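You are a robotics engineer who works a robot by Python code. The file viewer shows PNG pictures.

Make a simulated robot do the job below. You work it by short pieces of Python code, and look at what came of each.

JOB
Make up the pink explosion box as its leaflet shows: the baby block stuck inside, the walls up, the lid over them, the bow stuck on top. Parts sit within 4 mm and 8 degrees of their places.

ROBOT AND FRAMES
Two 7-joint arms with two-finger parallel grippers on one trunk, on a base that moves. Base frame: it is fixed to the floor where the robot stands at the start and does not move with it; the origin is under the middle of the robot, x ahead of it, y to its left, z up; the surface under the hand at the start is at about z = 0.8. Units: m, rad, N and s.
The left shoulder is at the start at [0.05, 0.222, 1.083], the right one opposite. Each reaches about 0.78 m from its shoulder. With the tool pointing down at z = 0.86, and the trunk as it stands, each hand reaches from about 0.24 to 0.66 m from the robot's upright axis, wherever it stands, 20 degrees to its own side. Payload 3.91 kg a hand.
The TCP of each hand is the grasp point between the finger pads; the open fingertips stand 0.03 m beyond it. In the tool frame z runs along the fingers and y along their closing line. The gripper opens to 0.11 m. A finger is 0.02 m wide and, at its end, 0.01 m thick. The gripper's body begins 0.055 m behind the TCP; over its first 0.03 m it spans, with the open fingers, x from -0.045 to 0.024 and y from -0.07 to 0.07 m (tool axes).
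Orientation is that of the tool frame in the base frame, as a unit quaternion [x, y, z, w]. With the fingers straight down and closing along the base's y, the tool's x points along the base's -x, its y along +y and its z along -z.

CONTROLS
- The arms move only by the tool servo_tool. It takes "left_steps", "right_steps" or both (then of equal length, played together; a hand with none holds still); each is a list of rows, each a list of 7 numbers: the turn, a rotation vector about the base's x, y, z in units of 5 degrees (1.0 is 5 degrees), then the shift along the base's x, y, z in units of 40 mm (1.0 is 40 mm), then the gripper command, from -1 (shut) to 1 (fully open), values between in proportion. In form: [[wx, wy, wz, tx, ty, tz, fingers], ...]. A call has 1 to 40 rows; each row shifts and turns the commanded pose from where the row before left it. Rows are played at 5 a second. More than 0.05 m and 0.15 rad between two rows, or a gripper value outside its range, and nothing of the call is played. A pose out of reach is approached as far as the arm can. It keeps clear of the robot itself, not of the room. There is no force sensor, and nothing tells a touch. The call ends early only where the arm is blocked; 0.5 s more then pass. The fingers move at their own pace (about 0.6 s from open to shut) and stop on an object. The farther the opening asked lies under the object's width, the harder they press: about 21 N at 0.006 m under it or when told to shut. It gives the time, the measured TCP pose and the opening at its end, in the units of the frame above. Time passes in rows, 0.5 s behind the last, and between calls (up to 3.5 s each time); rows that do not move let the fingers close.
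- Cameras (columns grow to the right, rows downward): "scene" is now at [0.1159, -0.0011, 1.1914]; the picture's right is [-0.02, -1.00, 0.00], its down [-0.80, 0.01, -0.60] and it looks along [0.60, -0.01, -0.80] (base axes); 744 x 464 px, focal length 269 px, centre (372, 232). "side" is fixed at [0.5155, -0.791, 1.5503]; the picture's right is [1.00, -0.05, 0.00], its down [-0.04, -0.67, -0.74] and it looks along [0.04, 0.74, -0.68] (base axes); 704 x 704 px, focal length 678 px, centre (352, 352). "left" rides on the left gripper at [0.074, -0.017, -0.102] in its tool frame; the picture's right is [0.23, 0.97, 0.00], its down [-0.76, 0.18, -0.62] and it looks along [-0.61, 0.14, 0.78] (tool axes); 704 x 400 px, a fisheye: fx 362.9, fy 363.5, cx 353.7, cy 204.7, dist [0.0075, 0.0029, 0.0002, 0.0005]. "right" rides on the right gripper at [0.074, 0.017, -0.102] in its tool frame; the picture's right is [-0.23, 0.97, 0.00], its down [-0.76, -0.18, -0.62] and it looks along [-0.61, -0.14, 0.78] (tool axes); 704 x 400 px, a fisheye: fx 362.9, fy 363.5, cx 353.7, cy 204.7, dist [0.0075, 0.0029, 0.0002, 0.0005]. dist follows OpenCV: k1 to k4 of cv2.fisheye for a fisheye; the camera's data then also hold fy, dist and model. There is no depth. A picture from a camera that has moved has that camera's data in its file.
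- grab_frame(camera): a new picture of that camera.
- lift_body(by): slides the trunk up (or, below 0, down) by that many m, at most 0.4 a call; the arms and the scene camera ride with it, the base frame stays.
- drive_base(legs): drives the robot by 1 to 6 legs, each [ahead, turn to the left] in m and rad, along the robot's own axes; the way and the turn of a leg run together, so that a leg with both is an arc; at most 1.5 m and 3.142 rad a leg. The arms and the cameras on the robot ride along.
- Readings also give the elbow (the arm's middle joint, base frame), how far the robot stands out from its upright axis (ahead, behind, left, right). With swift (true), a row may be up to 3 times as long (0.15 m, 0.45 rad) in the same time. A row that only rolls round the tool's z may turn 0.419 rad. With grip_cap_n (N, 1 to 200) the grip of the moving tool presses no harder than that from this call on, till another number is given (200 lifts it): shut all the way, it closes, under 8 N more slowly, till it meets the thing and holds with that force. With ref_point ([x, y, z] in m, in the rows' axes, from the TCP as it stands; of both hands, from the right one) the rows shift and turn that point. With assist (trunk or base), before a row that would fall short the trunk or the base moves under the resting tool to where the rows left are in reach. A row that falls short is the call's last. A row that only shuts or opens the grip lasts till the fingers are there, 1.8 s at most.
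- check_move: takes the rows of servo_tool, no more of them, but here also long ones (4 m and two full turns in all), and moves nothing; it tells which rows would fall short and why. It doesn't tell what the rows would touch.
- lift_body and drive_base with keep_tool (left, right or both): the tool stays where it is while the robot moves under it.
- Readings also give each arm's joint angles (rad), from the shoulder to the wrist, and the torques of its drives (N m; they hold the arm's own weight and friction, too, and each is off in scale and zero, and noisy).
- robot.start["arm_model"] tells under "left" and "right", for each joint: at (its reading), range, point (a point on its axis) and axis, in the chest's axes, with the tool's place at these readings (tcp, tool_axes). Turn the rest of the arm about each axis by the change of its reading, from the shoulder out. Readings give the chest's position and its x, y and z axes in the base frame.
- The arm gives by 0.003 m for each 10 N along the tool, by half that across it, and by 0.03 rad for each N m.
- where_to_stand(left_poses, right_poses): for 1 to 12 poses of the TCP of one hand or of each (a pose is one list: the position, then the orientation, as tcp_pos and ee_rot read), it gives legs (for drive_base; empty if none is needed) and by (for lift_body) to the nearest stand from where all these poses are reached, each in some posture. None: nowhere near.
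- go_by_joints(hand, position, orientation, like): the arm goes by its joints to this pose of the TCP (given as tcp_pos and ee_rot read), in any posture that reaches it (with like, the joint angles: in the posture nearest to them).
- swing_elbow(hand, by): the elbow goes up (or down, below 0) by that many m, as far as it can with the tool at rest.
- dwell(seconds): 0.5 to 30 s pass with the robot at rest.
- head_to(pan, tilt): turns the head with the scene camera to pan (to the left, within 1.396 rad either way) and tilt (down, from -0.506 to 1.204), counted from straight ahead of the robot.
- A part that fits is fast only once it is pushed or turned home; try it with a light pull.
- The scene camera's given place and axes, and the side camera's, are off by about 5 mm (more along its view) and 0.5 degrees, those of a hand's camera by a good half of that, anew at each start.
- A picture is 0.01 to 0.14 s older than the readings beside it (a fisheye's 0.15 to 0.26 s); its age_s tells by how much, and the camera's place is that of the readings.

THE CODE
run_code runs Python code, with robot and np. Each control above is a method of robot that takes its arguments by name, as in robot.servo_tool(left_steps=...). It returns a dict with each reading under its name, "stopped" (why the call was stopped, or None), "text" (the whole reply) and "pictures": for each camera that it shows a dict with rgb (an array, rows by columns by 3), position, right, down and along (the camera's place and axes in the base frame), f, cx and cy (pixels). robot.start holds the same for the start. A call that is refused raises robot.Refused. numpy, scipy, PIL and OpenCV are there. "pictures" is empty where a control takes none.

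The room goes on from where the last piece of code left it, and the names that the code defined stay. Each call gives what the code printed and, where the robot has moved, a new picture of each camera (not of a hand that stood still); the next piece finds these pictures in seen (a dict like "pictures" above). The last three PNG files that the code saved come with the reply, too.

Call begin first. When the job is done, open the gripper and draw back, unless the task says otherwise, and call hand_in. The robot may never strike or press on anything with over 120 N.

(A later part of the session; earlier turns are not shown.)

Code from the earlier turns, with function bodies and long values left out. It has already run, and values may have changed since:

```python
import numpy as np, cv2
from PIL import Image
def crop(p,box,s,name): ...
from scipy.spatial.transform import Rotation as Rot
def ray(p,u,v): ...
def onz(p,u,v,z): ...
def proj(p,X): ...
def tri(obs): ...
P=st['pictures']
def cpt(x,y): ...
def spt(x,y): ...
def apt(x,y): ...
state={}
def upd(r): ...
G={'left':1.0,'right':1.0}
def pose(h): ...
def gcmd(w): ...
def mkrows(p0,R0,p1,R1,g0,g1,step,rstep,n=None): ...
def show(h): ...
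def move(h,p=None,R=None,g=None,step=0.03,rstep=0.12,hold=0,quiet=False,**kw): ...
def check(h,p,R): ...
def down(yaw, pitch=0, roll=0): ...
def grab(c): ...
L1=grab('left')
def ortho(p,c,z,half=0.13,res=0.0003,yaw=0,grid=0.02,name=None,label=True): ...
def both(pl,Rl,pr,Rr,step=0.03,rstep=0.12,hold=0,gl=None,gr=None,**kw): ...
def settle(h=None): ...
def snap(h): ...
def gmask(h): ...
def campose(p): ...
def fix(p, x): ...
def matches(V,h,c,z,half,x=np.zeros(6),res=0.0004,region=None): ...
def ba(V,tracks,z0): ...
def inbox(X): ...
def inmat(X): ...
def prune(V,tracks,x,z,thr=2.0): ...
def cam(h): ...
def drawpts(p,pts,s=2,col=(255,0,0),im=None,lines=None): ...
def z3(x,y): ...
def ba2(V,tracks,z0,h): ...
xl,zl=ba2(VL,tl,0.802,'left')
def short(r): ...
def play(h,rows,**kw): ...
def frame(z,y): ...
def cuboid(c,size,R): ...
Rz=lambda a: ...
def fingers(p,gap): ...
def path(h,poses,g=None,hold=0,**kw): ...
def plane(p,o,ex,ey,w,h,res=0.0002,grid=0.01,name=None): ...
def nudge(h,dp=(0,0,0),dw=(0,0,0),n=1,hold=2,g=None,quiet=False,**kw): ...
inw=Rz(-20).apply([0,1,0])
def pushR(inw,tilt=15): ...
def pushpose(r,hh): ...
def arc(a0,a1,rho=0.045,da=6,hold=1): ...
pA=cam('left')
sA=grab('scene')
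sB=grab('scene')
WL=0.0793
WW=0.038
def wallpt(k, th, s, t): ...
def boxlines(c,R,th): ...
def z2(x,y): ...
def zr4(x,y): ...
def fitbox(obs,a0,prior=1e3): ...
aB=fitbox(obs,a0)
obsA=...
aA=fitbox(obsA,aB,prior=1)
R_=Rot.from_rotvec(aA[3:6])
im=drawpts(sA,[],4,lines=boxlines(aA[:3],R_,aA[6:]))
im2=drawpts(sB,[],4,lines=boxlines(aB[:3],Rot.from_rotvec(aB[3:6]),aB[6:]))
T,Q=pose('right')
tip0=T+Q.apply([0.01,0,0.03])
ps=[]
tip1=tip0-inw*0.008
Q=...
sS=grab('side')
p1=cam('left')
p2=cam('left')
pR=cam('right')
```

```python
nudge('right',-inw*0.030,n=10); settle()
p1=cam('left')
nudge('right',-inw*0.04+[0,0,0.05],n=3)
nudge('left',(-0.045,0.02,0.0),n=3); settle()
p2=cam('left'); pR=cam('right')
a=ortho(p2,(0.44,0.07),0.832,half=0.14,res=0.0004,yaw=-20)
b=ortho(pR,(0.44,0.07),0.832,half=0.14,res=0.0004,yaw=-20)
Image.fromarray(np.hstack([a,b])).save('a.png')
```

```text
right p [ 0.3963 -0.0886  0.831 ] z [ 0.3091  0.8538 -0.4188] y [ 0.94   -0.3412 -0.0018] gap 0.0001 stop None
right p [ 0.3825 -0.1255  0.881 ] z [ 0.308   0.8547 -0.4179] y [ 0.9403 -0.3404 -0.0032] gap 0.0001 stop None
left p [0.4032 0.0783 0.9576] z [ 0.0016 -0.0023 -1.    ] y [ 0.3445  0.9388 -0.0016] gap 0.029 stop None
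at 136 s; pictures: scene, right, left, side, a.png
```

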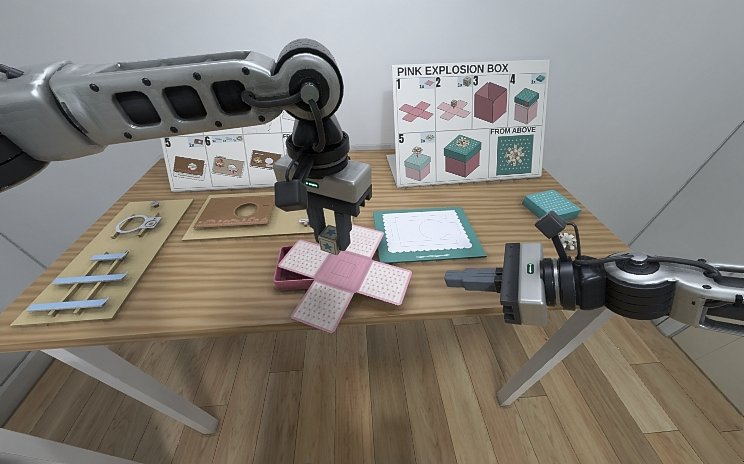

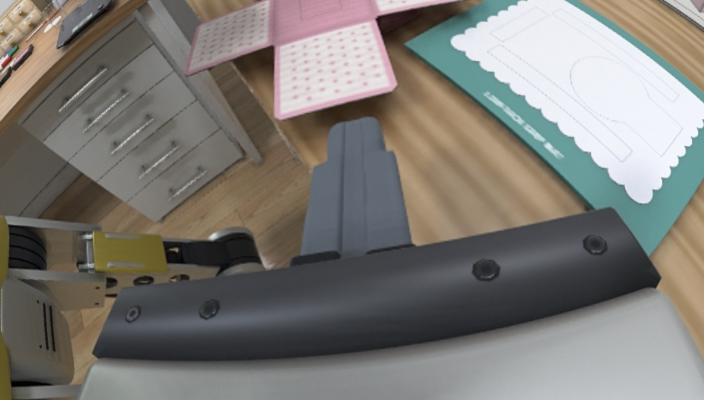

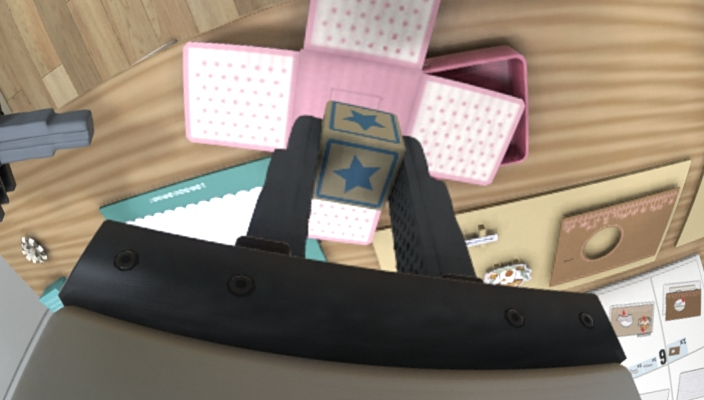

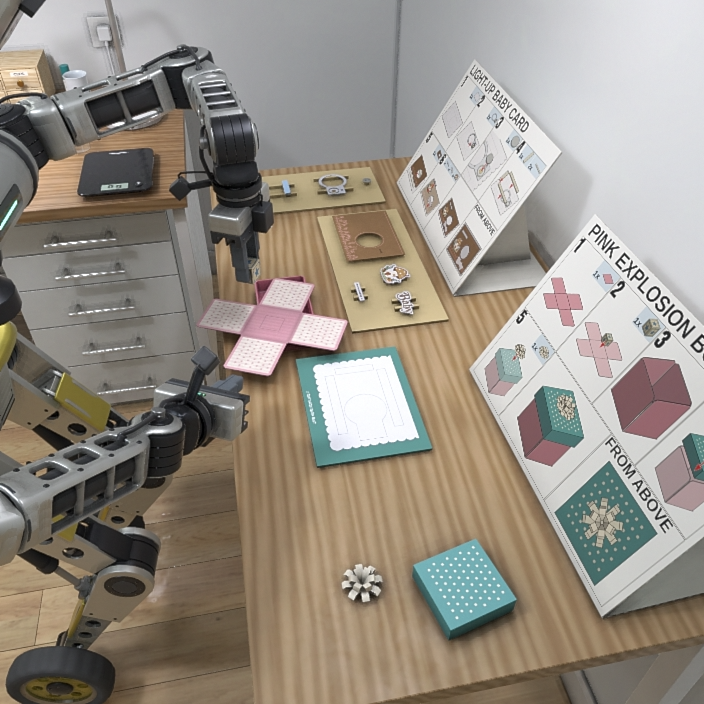

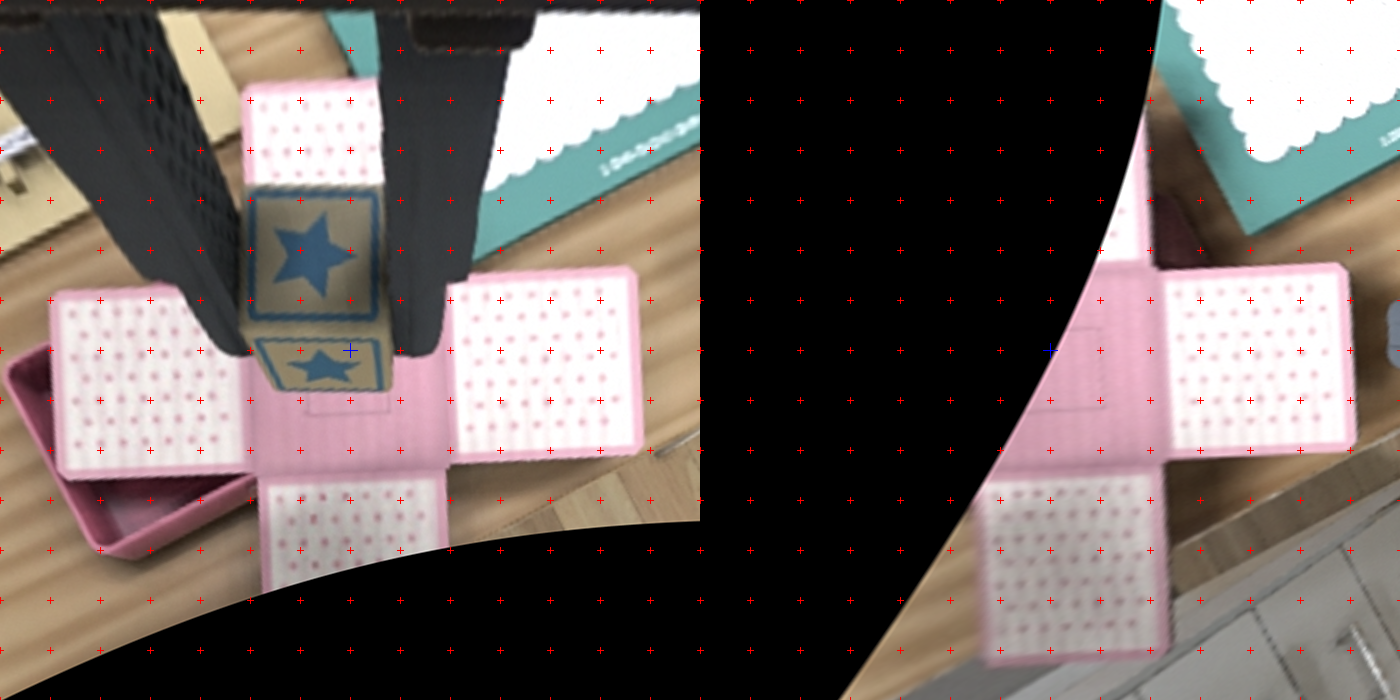

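```python
def from_ortho(p,c,z,half,res,yaw,x,y):
    n=int(2*half/res); U=(x-n/2+0.5)*res; V=(y-n/2+0.5)*res
    X=np.array([c[0],c[1],z])+Rz(yaw).apply([-V,-U,0]); return proj(p,X)
fo=lambda p,x,y: from_ortho(p,(0.44,0.07),0.832,0.14,0.0004,-20,x,y)
obs=[(p2,fo(p2,257,474),('b',-.039,.039)),(p2,fo(p2,447,466),('b',-.039,-.039)),(p2,fo(p2,307,415),('b',-.0165,.0165)),(p2,fo(p2,390,411),('b',-.0165,-.0165)),
(p2,fo(p2,49,290),(1,WL,-WW)),(p2,fo(p2,58,480),(1,WL,WW)),(p2,fo(p2,637,264),(3,WL,WW)),(p2,fo(p2,645,453),(3,WL,-WW)),(p2,fo(p2,241,85),(0,WL,WW)),
(pR,fo(pR,1348-700,262),(3,WL,WW)),(pR,fo(pR,1358-700,451),(3,WL,-WW)),(pR,fo(pR,1165-700,461),('b',-.039,-.039)),(pR,fo(pR,1153-700,268),('b',.039,-.039)),(pR,fo(pR,1105-700,408),('b',-.0165,-.0165)),(pR,fo(pR,1170-700,657),(2,WL,WW)),(pR,fo(pR,983-700,665),(2,WL,-WW))]
aC=fitbox(obs,np.r_[0.433,0.073,0.83,0,0,-0.31,0,0,0,0],prior=0.1)
move('left',[aC[0],aC[1],0.905],down(-18),step=0.015,hold=2); settle()
p3=cam('left'); s3=grab('scene')
R_=Rot.from_rotvec(aC[3:6])
im=drawpts(p3,[],2,lines=boxlines(aC[:3],R_,aC[6:])); Image.fromarray(im[:600]).save('a.png')
im=drawpts(s3,[],5,lines=boxlines(aC[:3],R_,aC[6:])); Image.fromarray(im[1050:1750,1300:2150]).save('b.png')
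```

```text
c [0.4325 0.0737 0.8289] ypr [-17.45    -0.4838   0.6736] walls [-1.2705 -0.4023  0.3731  1.1488] rms 0.6703919982897713
  >> left joints allow a turn about the tool's z of: [0.698, -5.236]
left p [0.4329 0.075  0.9039] z [ 0.002  -0.0003 -1.    ] y [0.3122 0.95   0.0003] gap 0.029 stop None
at 138 s; pictures: scene, left, side, a.png, b.png
```

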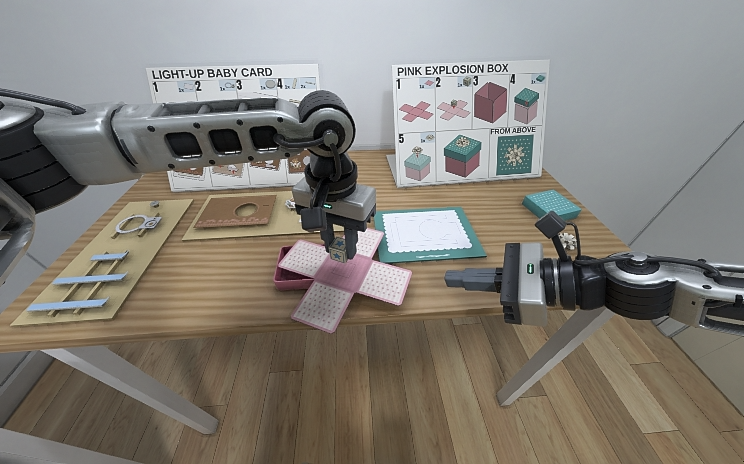

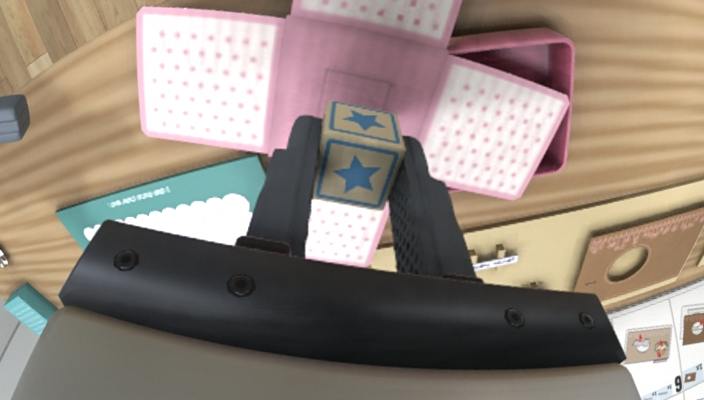

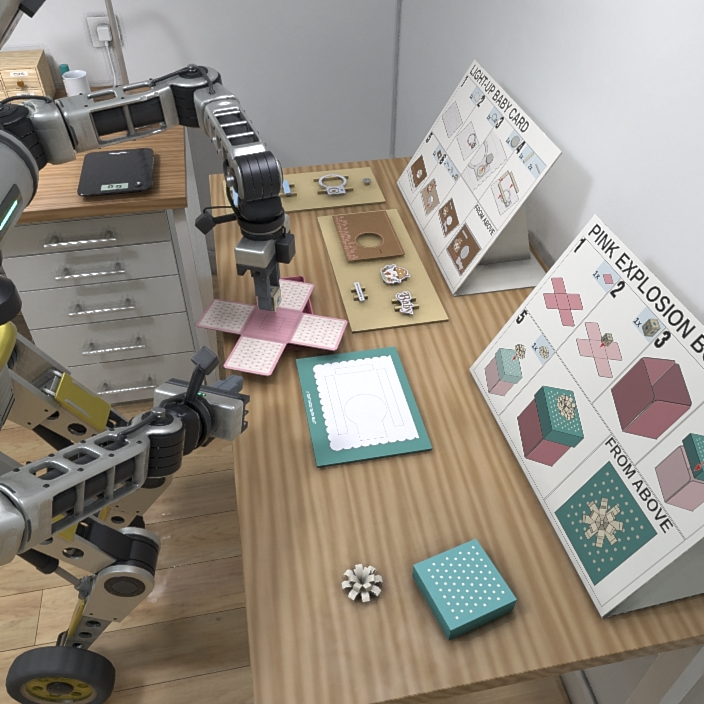

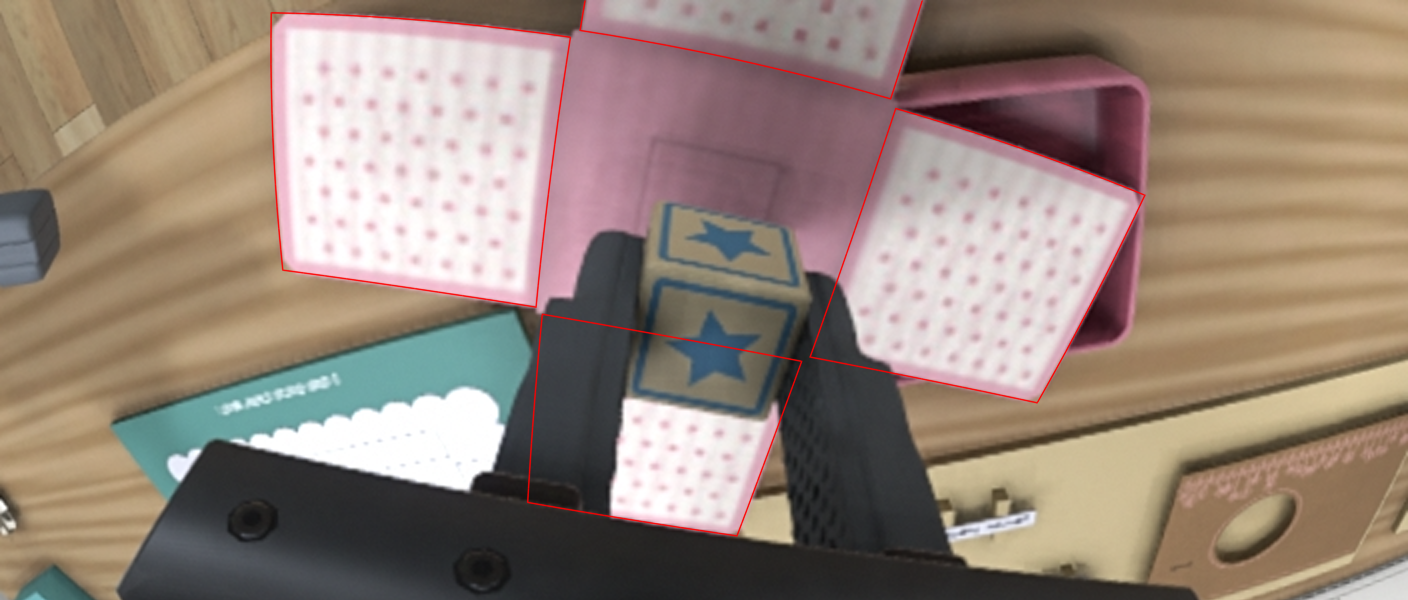

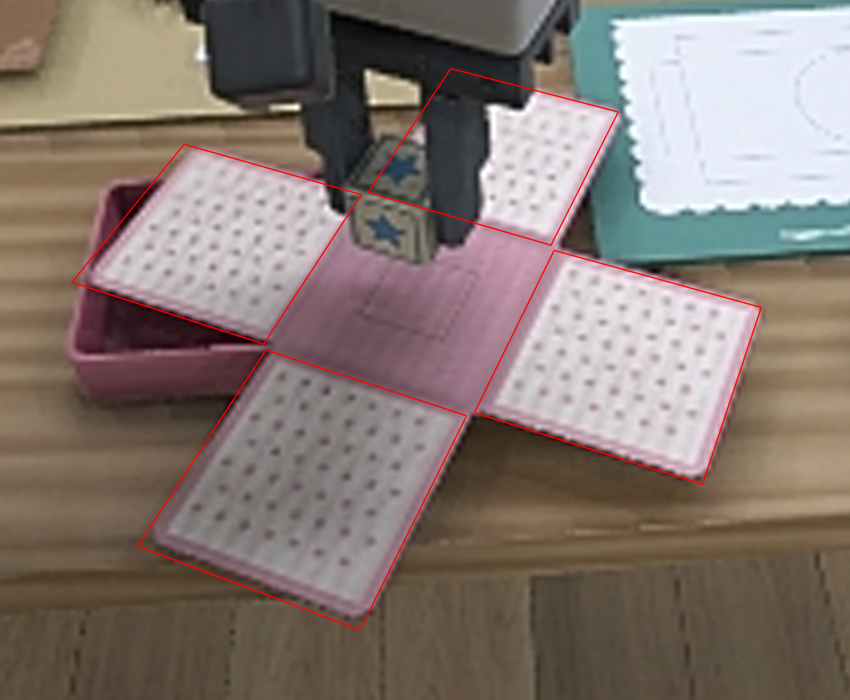

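```python
move('left',[aC[0],aC[1],0.872],down(-17.5),step=0.008,hold=2); settle()
pb=cam('left')
a=ortho(pb,aC[:2],0.829,yaw=-17.5,half=0.05,res=0.0001,grid=0.01,name='a.png')
print(state['left_joint torques'])
```

```text
>> left joints allow a turn about the tool's z of: [0.698, -5.236]
left p [0.4314 0.0728 0.8726] z [ 0.002  -0.0003 -1.    ] y [0.2946 0.9556 0.0003] gap 0.029 stop None
[12.19, -0.1, 5.92, -1.67, 0.18, -0.09, 0.16]
at 140 s; pictures: scene, left, side, a.png
```

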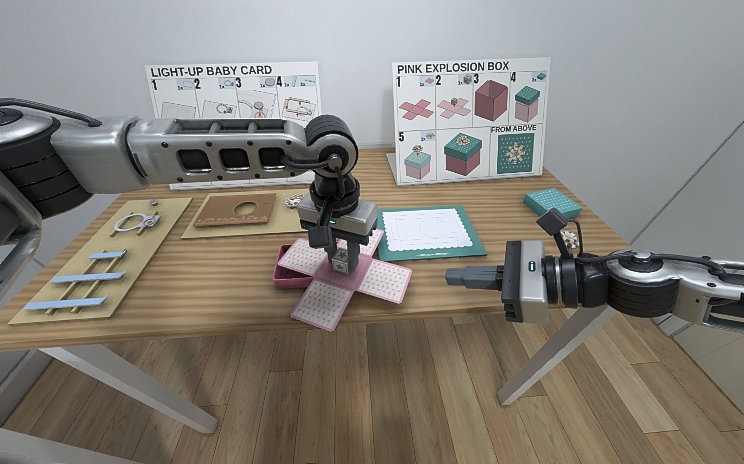

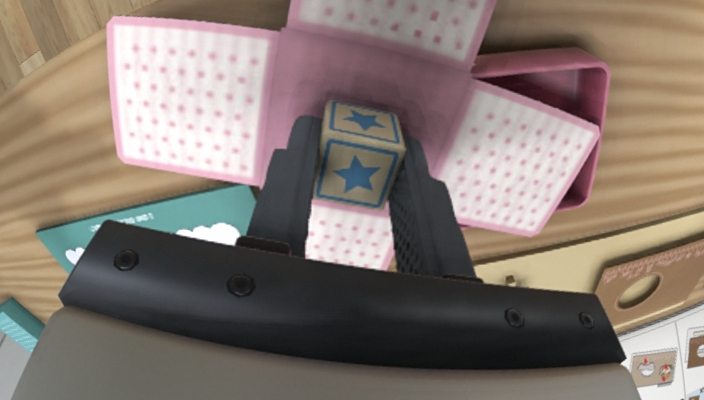

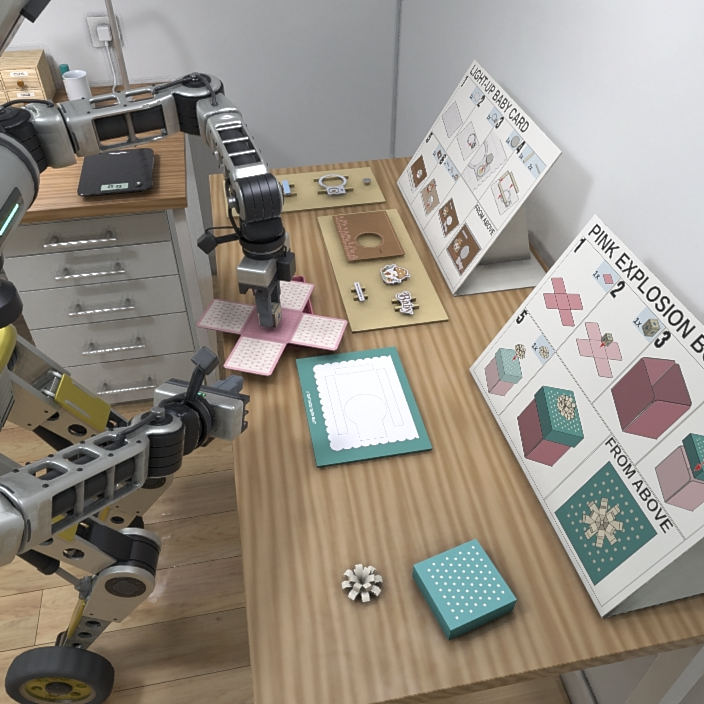

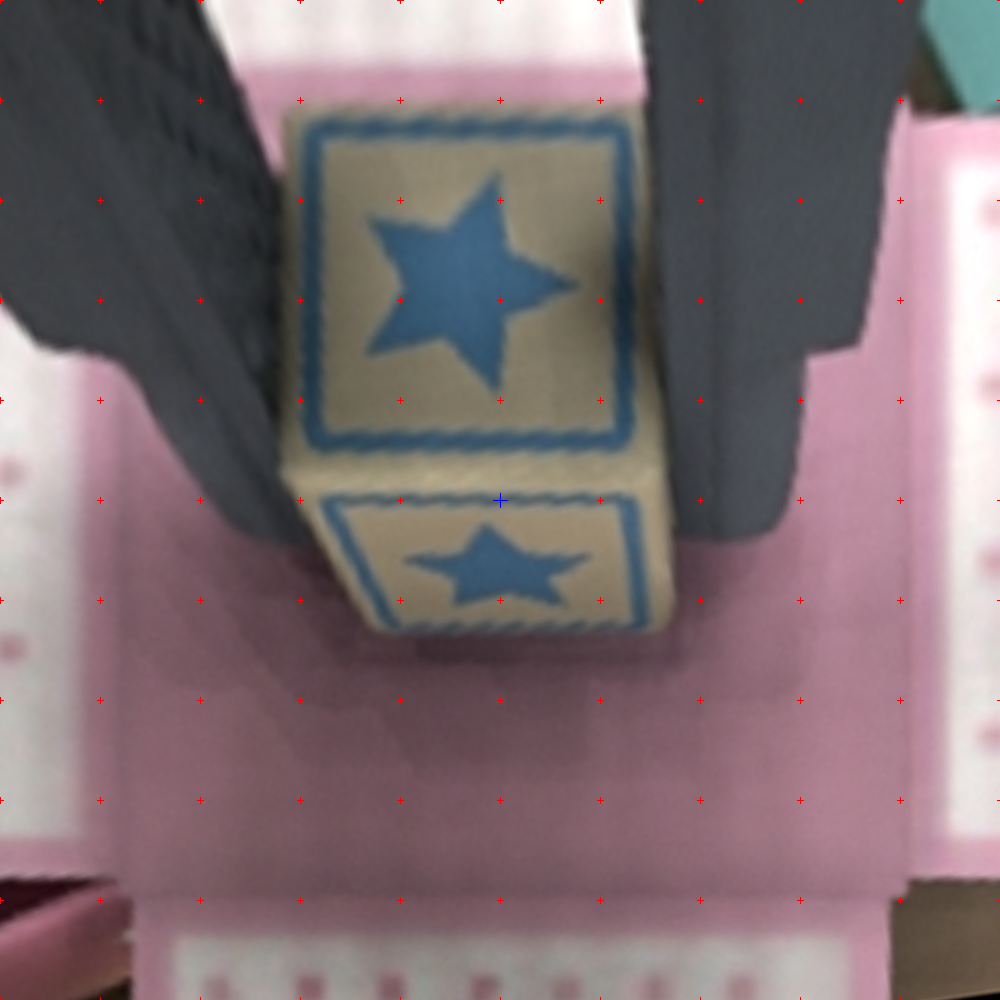

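```python
nudge('left',Rz(-17.5).apply([0.0005,0.0015,0]),hold=2)
for i in range(5):
    nudge('left',(0,0,-0.002),hold=2); print(state['left_joint torques'])
upd(robot.dwell(seconds=2.5)); show('left')
pb=cam('left')
a=ortho(pb,aC[:2],0.829,yaw=-17.5,half=0.05,res=0.0001,grid=0.01,name='a.png')
nudge('left',(0,0,0.020),n=7,hold=2); settle()
pc=cam('left')
Image.fromarray(np.vstack([pb['rgb'][:280],pc['rgb'][:280]])).save('b.png')
```

```text
left p [0.4322 0.0746 0.8729] z [ 0.002  -0.0003 -1.    ] y [0.2946 0.9556 0.0003] gap 0.029 stop None
left p [0.4333 0.0734 0.871 ] z [ 0.002  -0.0003 -1.    ] y [0.2946 0.9556 0.0003] gap 0.029 stop None
[12.19, -0.22, 6.03, -1.81, 0.18, -0.1, 0.13]
left p [0.4329 0.0749 0.8686] z [ 0.002  -0.0003 -1.    ] y [0.2946 0.9556 0.0003] gap 0.029 stop None
[12.21, 0.01, 6.1, -1.53, 0.22, -0.11, 0.12]
left p [0.4329 0.0749 0.8681] z [ 0.002  -0.0003 -1.    ] y [0.2946 0.9556 0.0003] gap 0.029 stop None
[11.07, 0.04, 5.09, -1.53, 0.15, -0.21, 0.13]
left p [0.4338 0.0732 0.8677] z [ 0.0043  0.0014 -1.    ] y [0.2946 0.9556 0.0026] gap 0.029 stop None
[9.95, -0.29, 4.26, -1.75, 0.07, -0.33, 0.18]
left p [0.4338 0.0732 0.8677] z [ 0.0043  0.0014 -1.    ] y [0.2946 0.9556 0.0026] gap 0.029 stop None
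[8.54, -0.35, 3.47, -1.75, 0.02, -0.48, 0.15]
left p [0.4339 0.073  0.8677] z [ 0.0043  0.0014 -1.    ] y [0.2946 0.9556 0.0026] gap 0.029 stop None
left p [0.4331 0.0746 0.8843] z [ 0.002  -0.0003 -1.    ] y [0.2946 0.9556 0.0003] gap 0.029 stop None
at 150 s; pictures: scene, left, side, a.png, b.png
```

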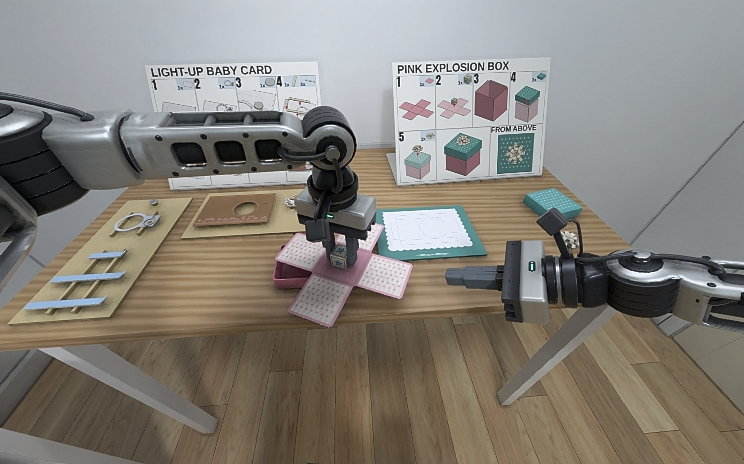

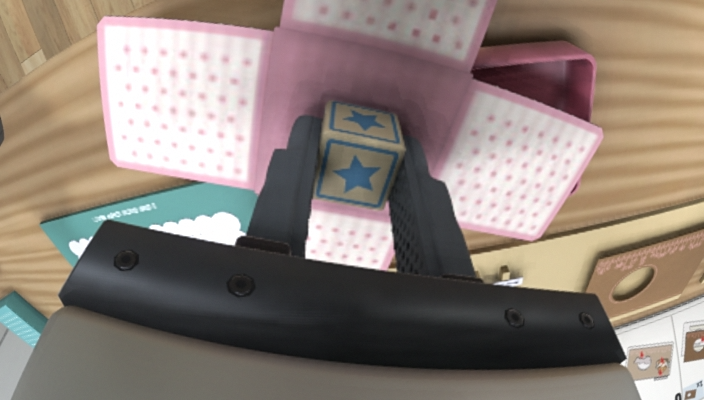

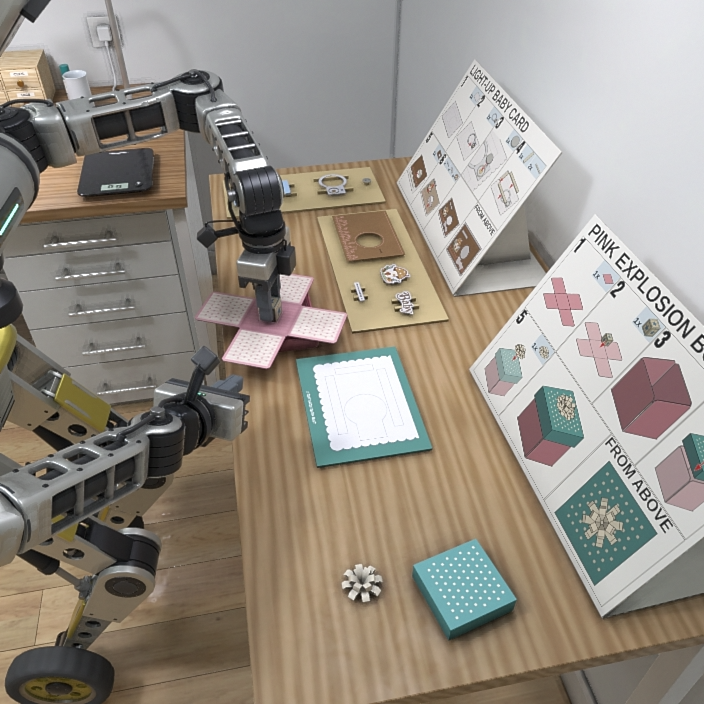

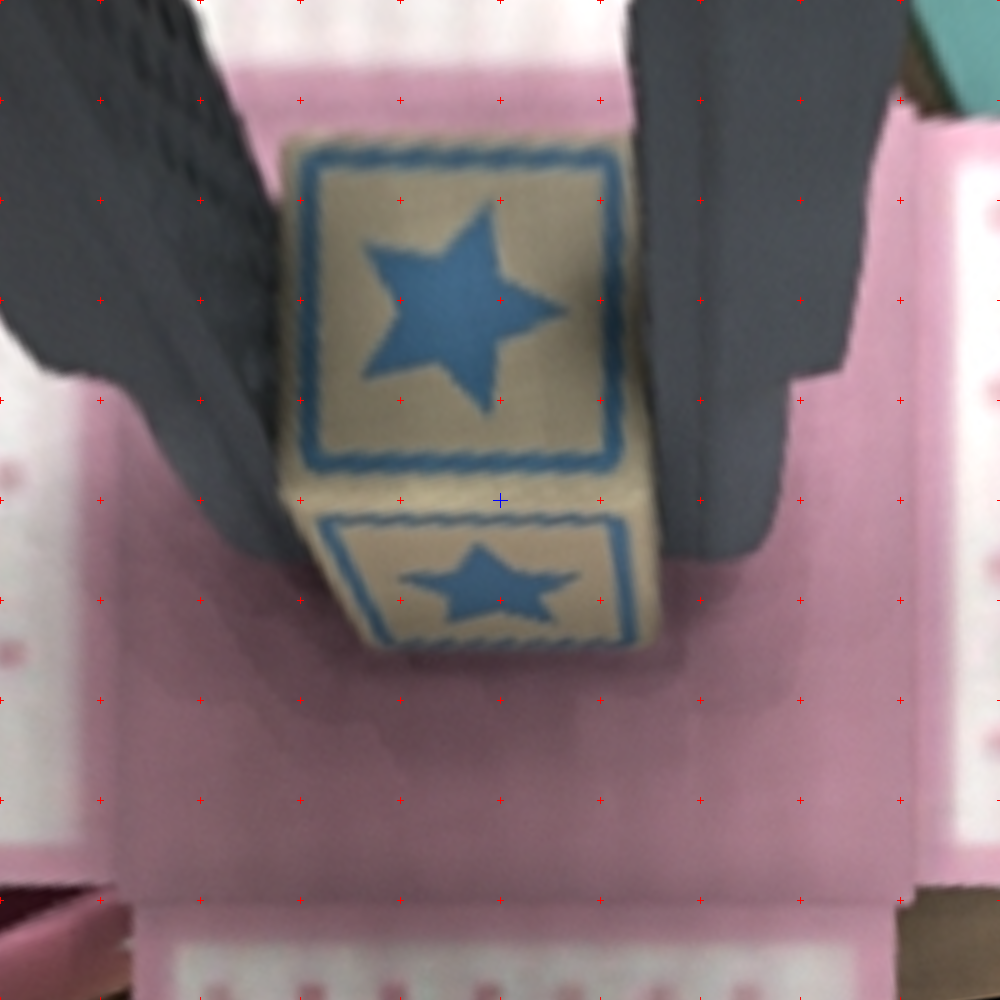

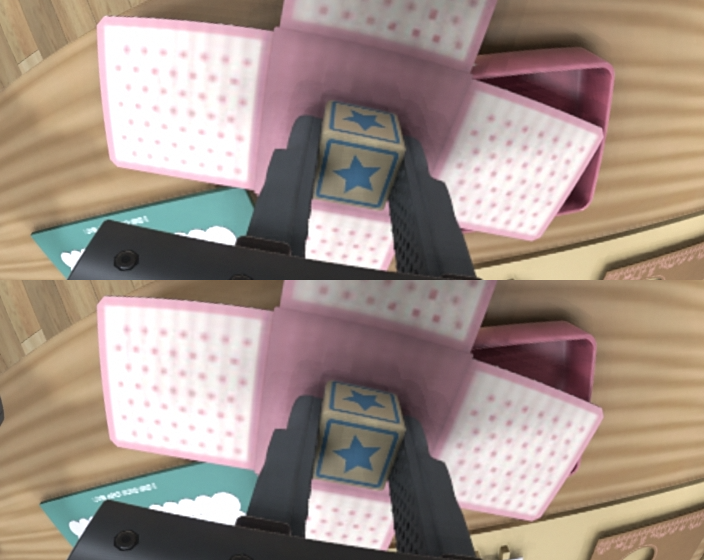

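```python
C0=np.array([0.3635,0.3245,0.800]); YAW=7.5
move('left',[0.42,0.20,0.888],down(-5),step=0.012,rstep=0.04)
move('left',[C0[0],C0[1],0.885],down(YAW),step=0.012,rstep=0.04)
move('left',[C0[0],C0[1],0.845],down(YAW),step=0.006,hold=2)
for i in range(5):
    nudge('left',(0,0,-0.002),hold=1); print(state['left_joint torques'])
n_in=Rz(YAW).apply([1,0,0])
def pusher(alpha,tilt): return pushR(Rz(YAW+alpha).apply([1,0,0]),tilt)
for al in (35,50):
    Q=pusher(al,15)
    for r_,h_ in((0.05,-0.025),(-0.01,0.045)):
        q=C0-n_in*(0.04+r_)+[0,0,h_]-Q.apply([0.01,0,0.03]); print(al,r_,q); check('right',q,Q)
```

```text
>> left joints allow a turn about the tool's z of: [0.698, -5.061]
left p [0.4187 0.2    0.8854] z [ 0.0019 -0.0021 -1.    ] y [ 0.0939  0.9956 -0.0019] gap 0.029 stop None
  >> left joints allow a turn about the tool's z of: [0.698, -5.236]
left p [0.3639 0.3237 0.8872] z [-0.0001  0.002  -1.    ] y [-0.1317  0.9913  0.002 ] gap 0.029 stop None
  >> left joints allow a turn about the tool's z of: [0.698, -5.236]
left p [0.3639 0.3255 0.8439] z [-0.0001  0.002  -1.    ] y [-0.1297  0.9915  0.002 ] gap 0.029 stop None
left p [0.3637 0.325  0.8418] z [-0.0003  0.004  -1.    ] y [-0.1297  0.9915  0.004 ] gap 0.029 stop None
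[6.81, -0.29, 5.7, -1.33, 0.11, -0.22, 0.18]
left p [0.3634 0.3244 0.8396] z [-0.0001  0.002  -1.    ] y [-0.1297  0.9915  0.002 ] gap 0.029 stop None
[6.69, -0.29, 5.59, -1.76, 0.05, -0.22, 0.15]
left p [0.3635 0.3242 0.8391] z [ 0.0017  0.0041 -1.    ] y [-0.1297  0.9915  0.0039] gap 0.029 stop None
[5.52, -0.49, 4.78, -1.31, 0.1, -0.26, 0.15]
left p [0.3636 0.3242 0.8393] z [ 0.0017  0.0041 -1.    ] y [-0.1297  0.9915  0.0039] gap 0.029 stop None
[4.81, -0.67, 3.54, -1.66, 0.14, -0.48, 0.07]
left p [0.3636 0.3242 0.8393] z [ 0.0017  0.0041 -1.    ] y [-0.1297  0.9915  0.0039] gap 0.029 stop None
[3.47, -1.09, 2.62, -1.56, 0.05, -0.69, 0.1]
35 0.05 [0.251  0.2914 0.7731]
right hand would fall short: row 10 (row 10: the arm would meet the robot's body; short by 0.042 m and 0.052 rad; no clear posture reaches the last pose from here; it does with the base -0.1 m ahead and 0.0 to the left; it does with the tool turned by [0.052, 0.052, 0.244] rad about the base axes; with assist the robot looks for a place from which the rows are in reach)
35 -0.01 [0.3105 0.2993 0.8431]
every row is in reach
50 0.05 [0.2573 0.2861 0.7731]
every row is in reach
50 -0.01 [0.3168 0.294  0.8431]
every row is in reach
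at 160 s; pictures: scene, left, side
```

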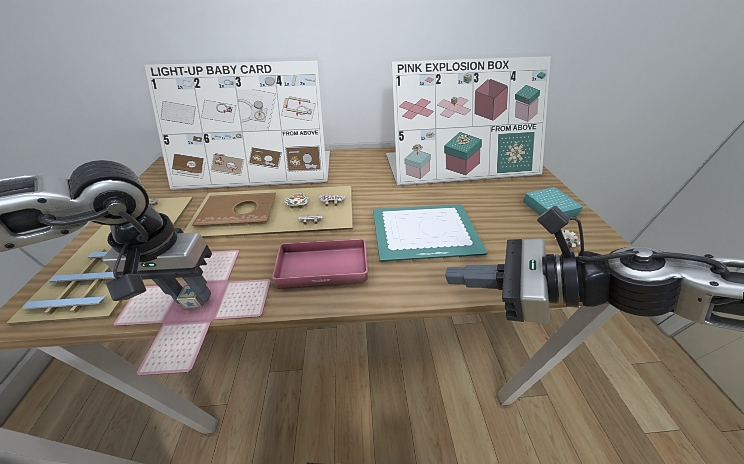

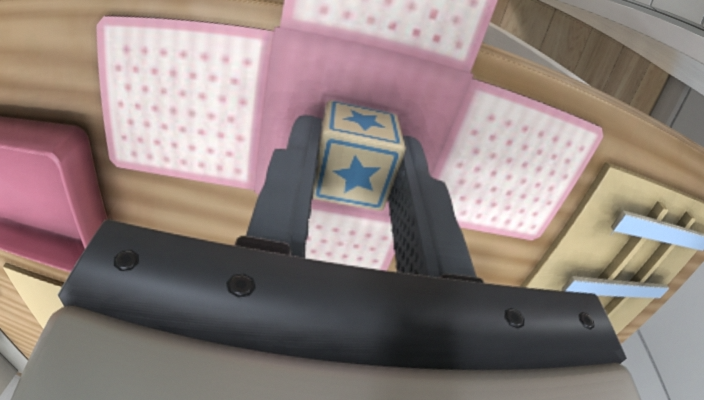

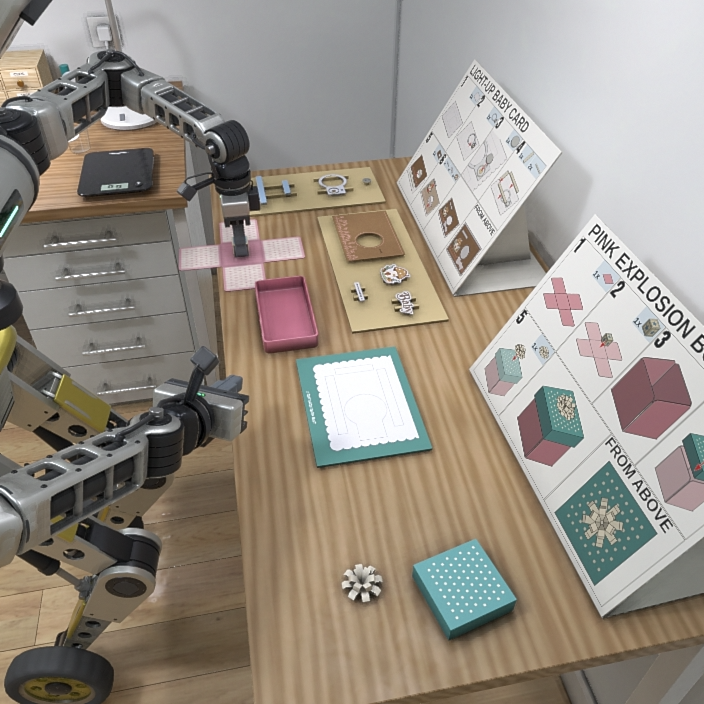

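```python
nudge('left',(0,0,0.001),hold=1)
e_l=Rz(YAW).apply([0,1,0])
RP=pusher(47,15); CT=np.array([0.01,0.007,0.03])
def pp(r_,h_,t_=0.0): return C0-n_in*(0.040+r_)+e_l*t_+[0,0,h_]-RP.apply(CT)
def checkpath(h,poses,step=0.045):
    p,R=pose(h); rows=[]
    for q,Q in poses:
        rows+=mkrows(p,R,q,Q,G[h],G[h],step,0.14); p,R=np.array(q),Q
    t=robot.check_move(**{h+'_steps':rows})['text']; print(len(rows),t); return 'every row' in t
def slow(h,poses,step=0.02,rstep=0.08,hold=1,g=None):
    p,R=pose(h); rows=[]; g=G[h] if g is None else g; G[h]=g
    for q,Q in poses:
        rows+=mkrows(p,R,q,Q,g,g,step,rstep); p,R=np.array(q),Q
    r=play(h,rows+[[0]*6+[g]]*hold); show(h); return r
ps=[(np.array([0.30,0.10,0.90]),RP),(pp(0.05,0.05,-0.08),RP),(pp(0.05,-0.025,-0.08),RP),(pp(0.05,-0.025,0),RP)]
arcp=[(pp(0.05*np.cos(t),0.05*np.sin(t)),RP) for t in np.radians(np.arange(0,111,15))]
ok=checkpath('right',ps+arcp)
upd(robot.head_to(pan=0.6,tilt=1.0))
if ok: slow('right',ps[:2],step=0.025)
print(state['right_elbow'])
```

```text
left p [0.3636 0.3242 0.8393] z [ 0.0017  0.0041 -1.    ] y [-0.1297  0.9915  0.0039] gap 0.029 stop None
21 every row is in reach
  >> right joints allow a turn about the tool's z of: [2.094, -2.094]
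right p [0.2601 0.2102 0.8494] z [ 0.5592  0.7868 -0.2614] y [ 0.815  -0.5795 -0.0008] gap 0.0001 stop None
[0.3071, -0.1818, 0.9356]
at 165 s; pictures: scene, right, side
```

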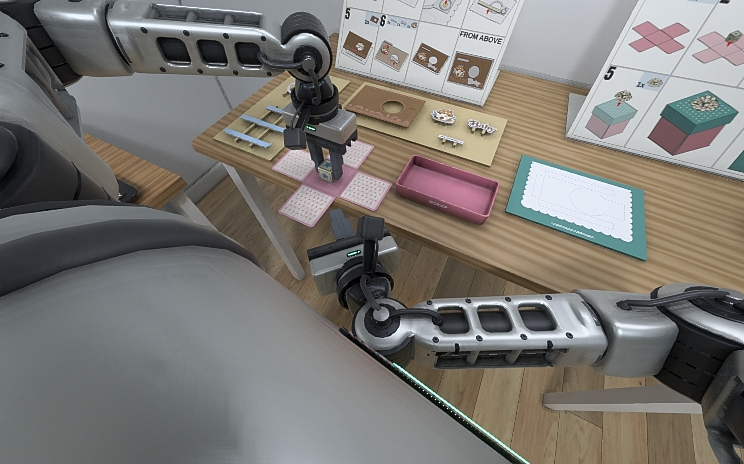

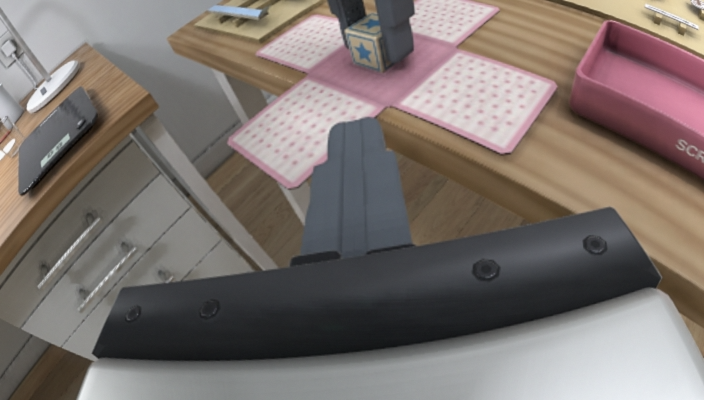

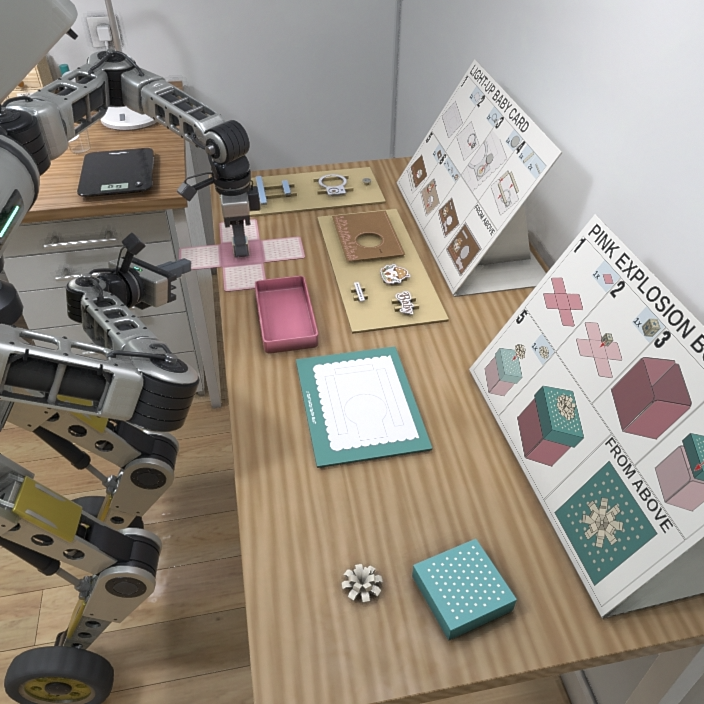

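```python
RHO=0.05
def arc(a0,a1,da=5,hold=1,t_=0.0):
    n=max(1,int(np.ceil(abs(a1-a0)/da)))
    return path('right',[(pp(RHO*np.cos(t),RHO*np.sin(t),t_),RP) for t in np.radians(np.linspace(a0,a1,n+1)[1:])],hold=hold)
slow('right',ps[2:],step=0.015)
show('left')
arc(-25,50); show('left'); print(state['right_joint torques'],state['left_joint torques'])
A=[cam('left'),cam('right'),grab('scene'),grab('side')]
arc(50,10); settle(); print(state['right_joint torques'],state['left_joint torques'])
B=[cam('left'),cam('right'),grab('scene'),grab('side')]
def panel(V,c=None,size=400):
    c=C0+[0,0,0.03] if c is None else c
    out=[]
    for p in V:
        u,v=proj(p,c); dist=np.linalg.norm(np.array(p['position'])-c); w=min(0.13*p['f']/dist,200)
        M=np.array([[size/(2*w),0,size/2-u*size/(2*w)],[0,size/(2*w),size/2-v*size/(2*w)]])
        out.append(cv2.warpAffine(np.ascontiguousarray(p['rgb']),M,(size,size),flags=cv2.INTER_CUBIC))
    return np.hstack(out)
Image.fromarray(np.vstack([panel(A),panel(B)])).save('a.png')
```

```text
>> right joints allow a turn about the tool's z of: [0.873, -0.524]
right p [0.2508 0.2914 0.7721] z [ 0.5592  0.7868 -0.2614] y [ 0.815  -0.5795 -0.0008] gap 0.0001 stop None
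left p [0.3636 0.3242 0.8392] z [ 0.0017  0.0041 -1.    ] y [-0.1297  0.9915  0.0039] gap 0.029 stop None
  >> right joints allow a turn about the tool's z of: [1.047, -1.571]
right p [0.2673 0.294  0.8364] z [ 0.5643  0.7831 -0.2614] y [ 0.8113 -0.5846  0.    ] gap 0.0001 stop None
left p [0.3637 0.3242 0.8392] z [ 0.0017  0.0041 -1.    ] y [-0.1297  0.9915  0.0039] gap 0.029 stop None
[7.91, -3.04, 5.98, 2.65, -1.05, 0.18, -0.19] [4.52, -0.67, 3.2, -1.49, 0.04, -0.59, 0.18]
  >> right joints allow a turn about the tool's z of: [0.873, -0.698]
right p [0.2519 0.292  0.8058] z [ 0.5579  0.7897 -0.2554] y [ 0.817  -0.5766  0.002 ] gap 0.0001 stop None
[7.41, -4.34, 5.56, 2.75, -1.03, 0.16, -0.13] [4.35, -0.07, 3.04, -1.35, 0.07, -0.64, 0.16]
at 174 s; pictures: scene, right, side, a.png
```

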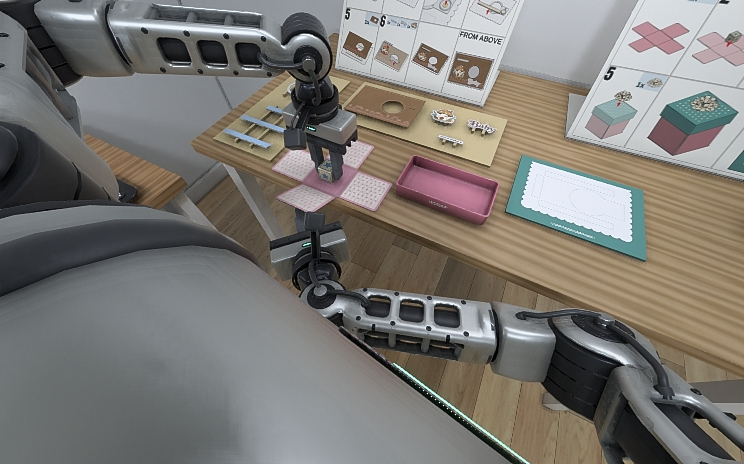

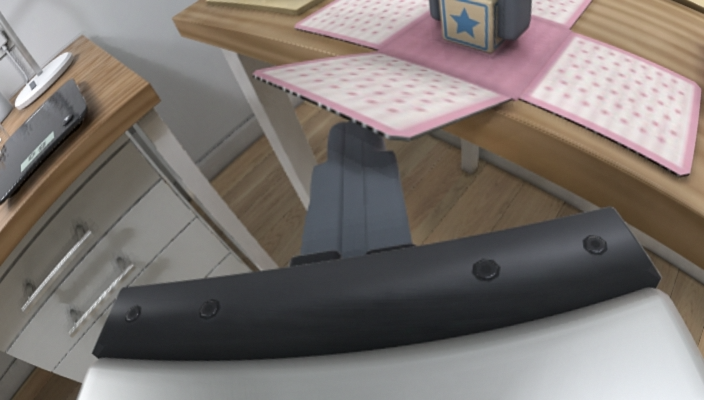

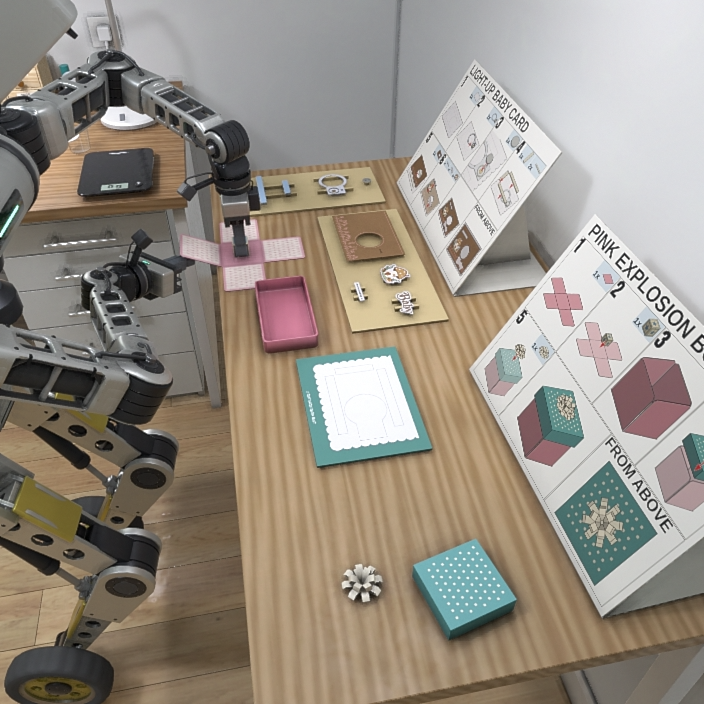

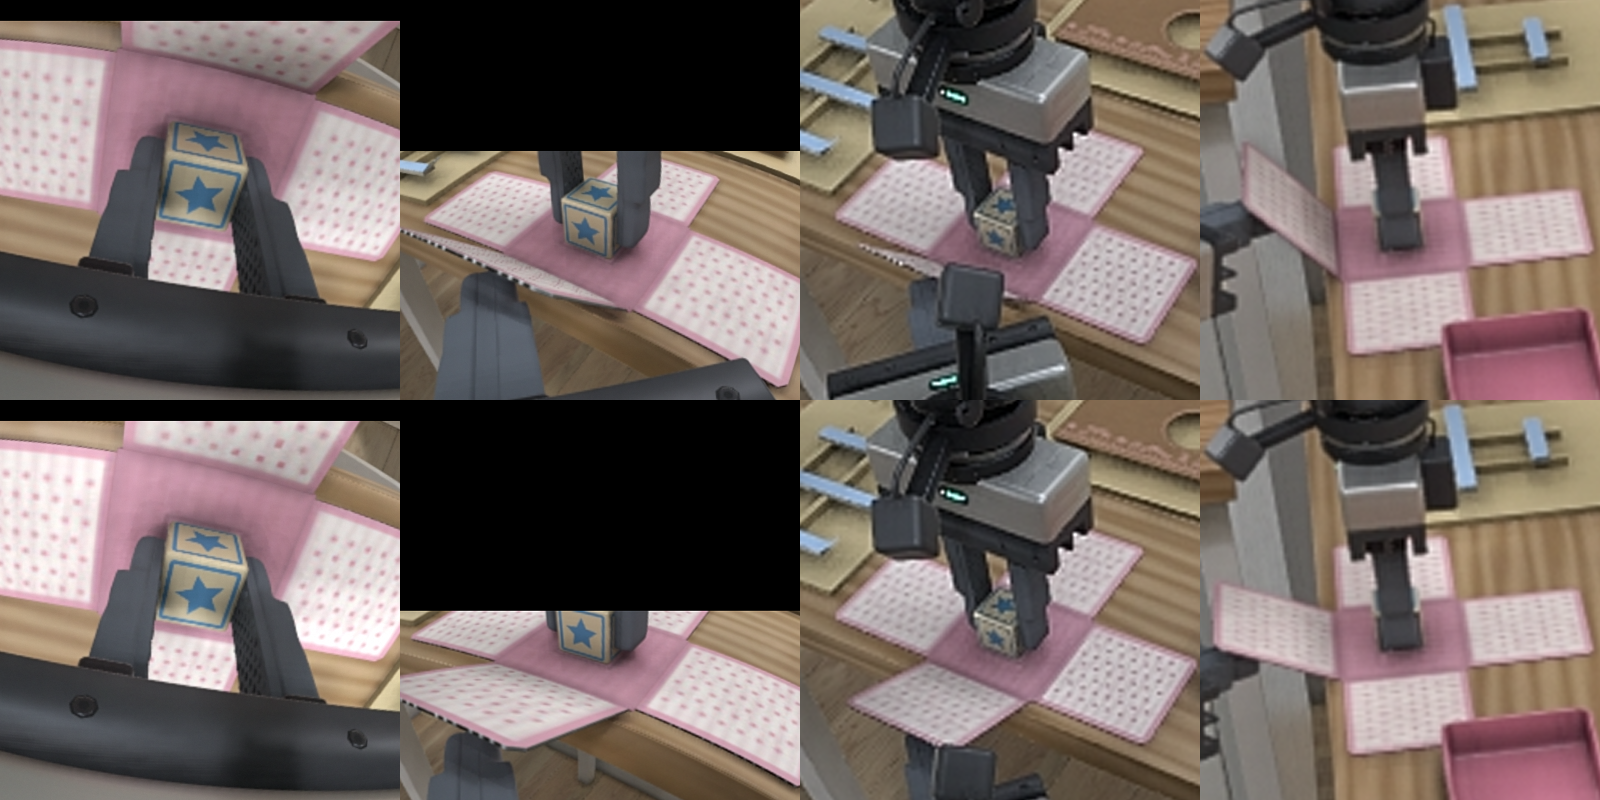

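```python
arc(10,-20); settle()
Cc=[cam('left'),cam('right'),grab('scene'),grab('side')]
from scipy.ndimage import map_coordinates
def edgescore(p,lines,mask=None):
    im=p.get('_f')
    if im is None:
        im=cv2.GaussianBlur(p['rgb'].astype(np.float32),(0,0),0.7); p['_f']=im
    sc=0
    for A_,B_ in lines:
        q=proj(p,np.linspace(A_,B_,24)[2:-2]); t=np.gradient(q,axis=0); t/=np.linalg.norm(t,axis=1)[:,None]+1e-9; nrm=np.c_[-t[:,1],t[:,0]]
        ok=(q[:,0]>2)&(q[:,0]<im.shape[1]-3)&(q[:,1]>2)&(q[:,1]<im.shape[0]-3)
        d=0
        for ch in range(3):
            a=map_coordinates(im[...,ch],(q+nrm).T[::-1],order=1,mode='nearest'); b=map_coordinates(im[...,ch],(q-nrm).T[::-1],order=1,mode='nearest'); d=d+np.abs(a-b)
        sc+=np.sum(np.minimum(d,80)*ok)
    return sc
def wl(c,yaw,k,th):
    q=[c+Rz(yaw).apply(wallpt(k,np.radians(th),s,t)) for s,t in((0,-WW),(WL,-WW),(WL,WW),(0,WW))]
    return [(q[i],q[i+1]) for i in range(3)]
def wallangle(p,c,yaw,k,lo=-5,hi=125):
    ths=np.arange(lo,hi,0.5); s=[edgescore(p,wl(c,yaw,k,t)) for t in ths]; return ths[int(np.argmax(s))]
for V in (A,B,Cc): print([wallangle(p,C0,YAW,2) for p in V])
ims=[]
for V in (A,B,Cc):
    th=wallangle(V[1],C0,YAW,2)
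    ims.append(drawpts(V[1],[],2,lines=boxlines(C0,Rz(YAW),np.radians([0,0,th,0])))[:420])
Image.fromarray(np.vstack(ims)).save('a.png')
```

```text
>> right joints allow a turn about the tool's z of: [0.873, -0.698]
right p [0.2533 0.2914 0.7829] z [ 0.5643  0.7831 -0.2614] y [ 0.8113 -0.5846  0.    ] gap 0.0001 stop None
[np.float64(77.5), np.float64(53.5), np.float64(58.0), np.float64(49.5)]
[np.float64(77.5), np.float64(27.0), np.float64(23.5), np.float64(24.0)]
[np.float64(77.5), np.float64(25.0), np.float64(23.5), np.float64(24.0)]
at 176 s; pictures: scene, right, side, a.png
```

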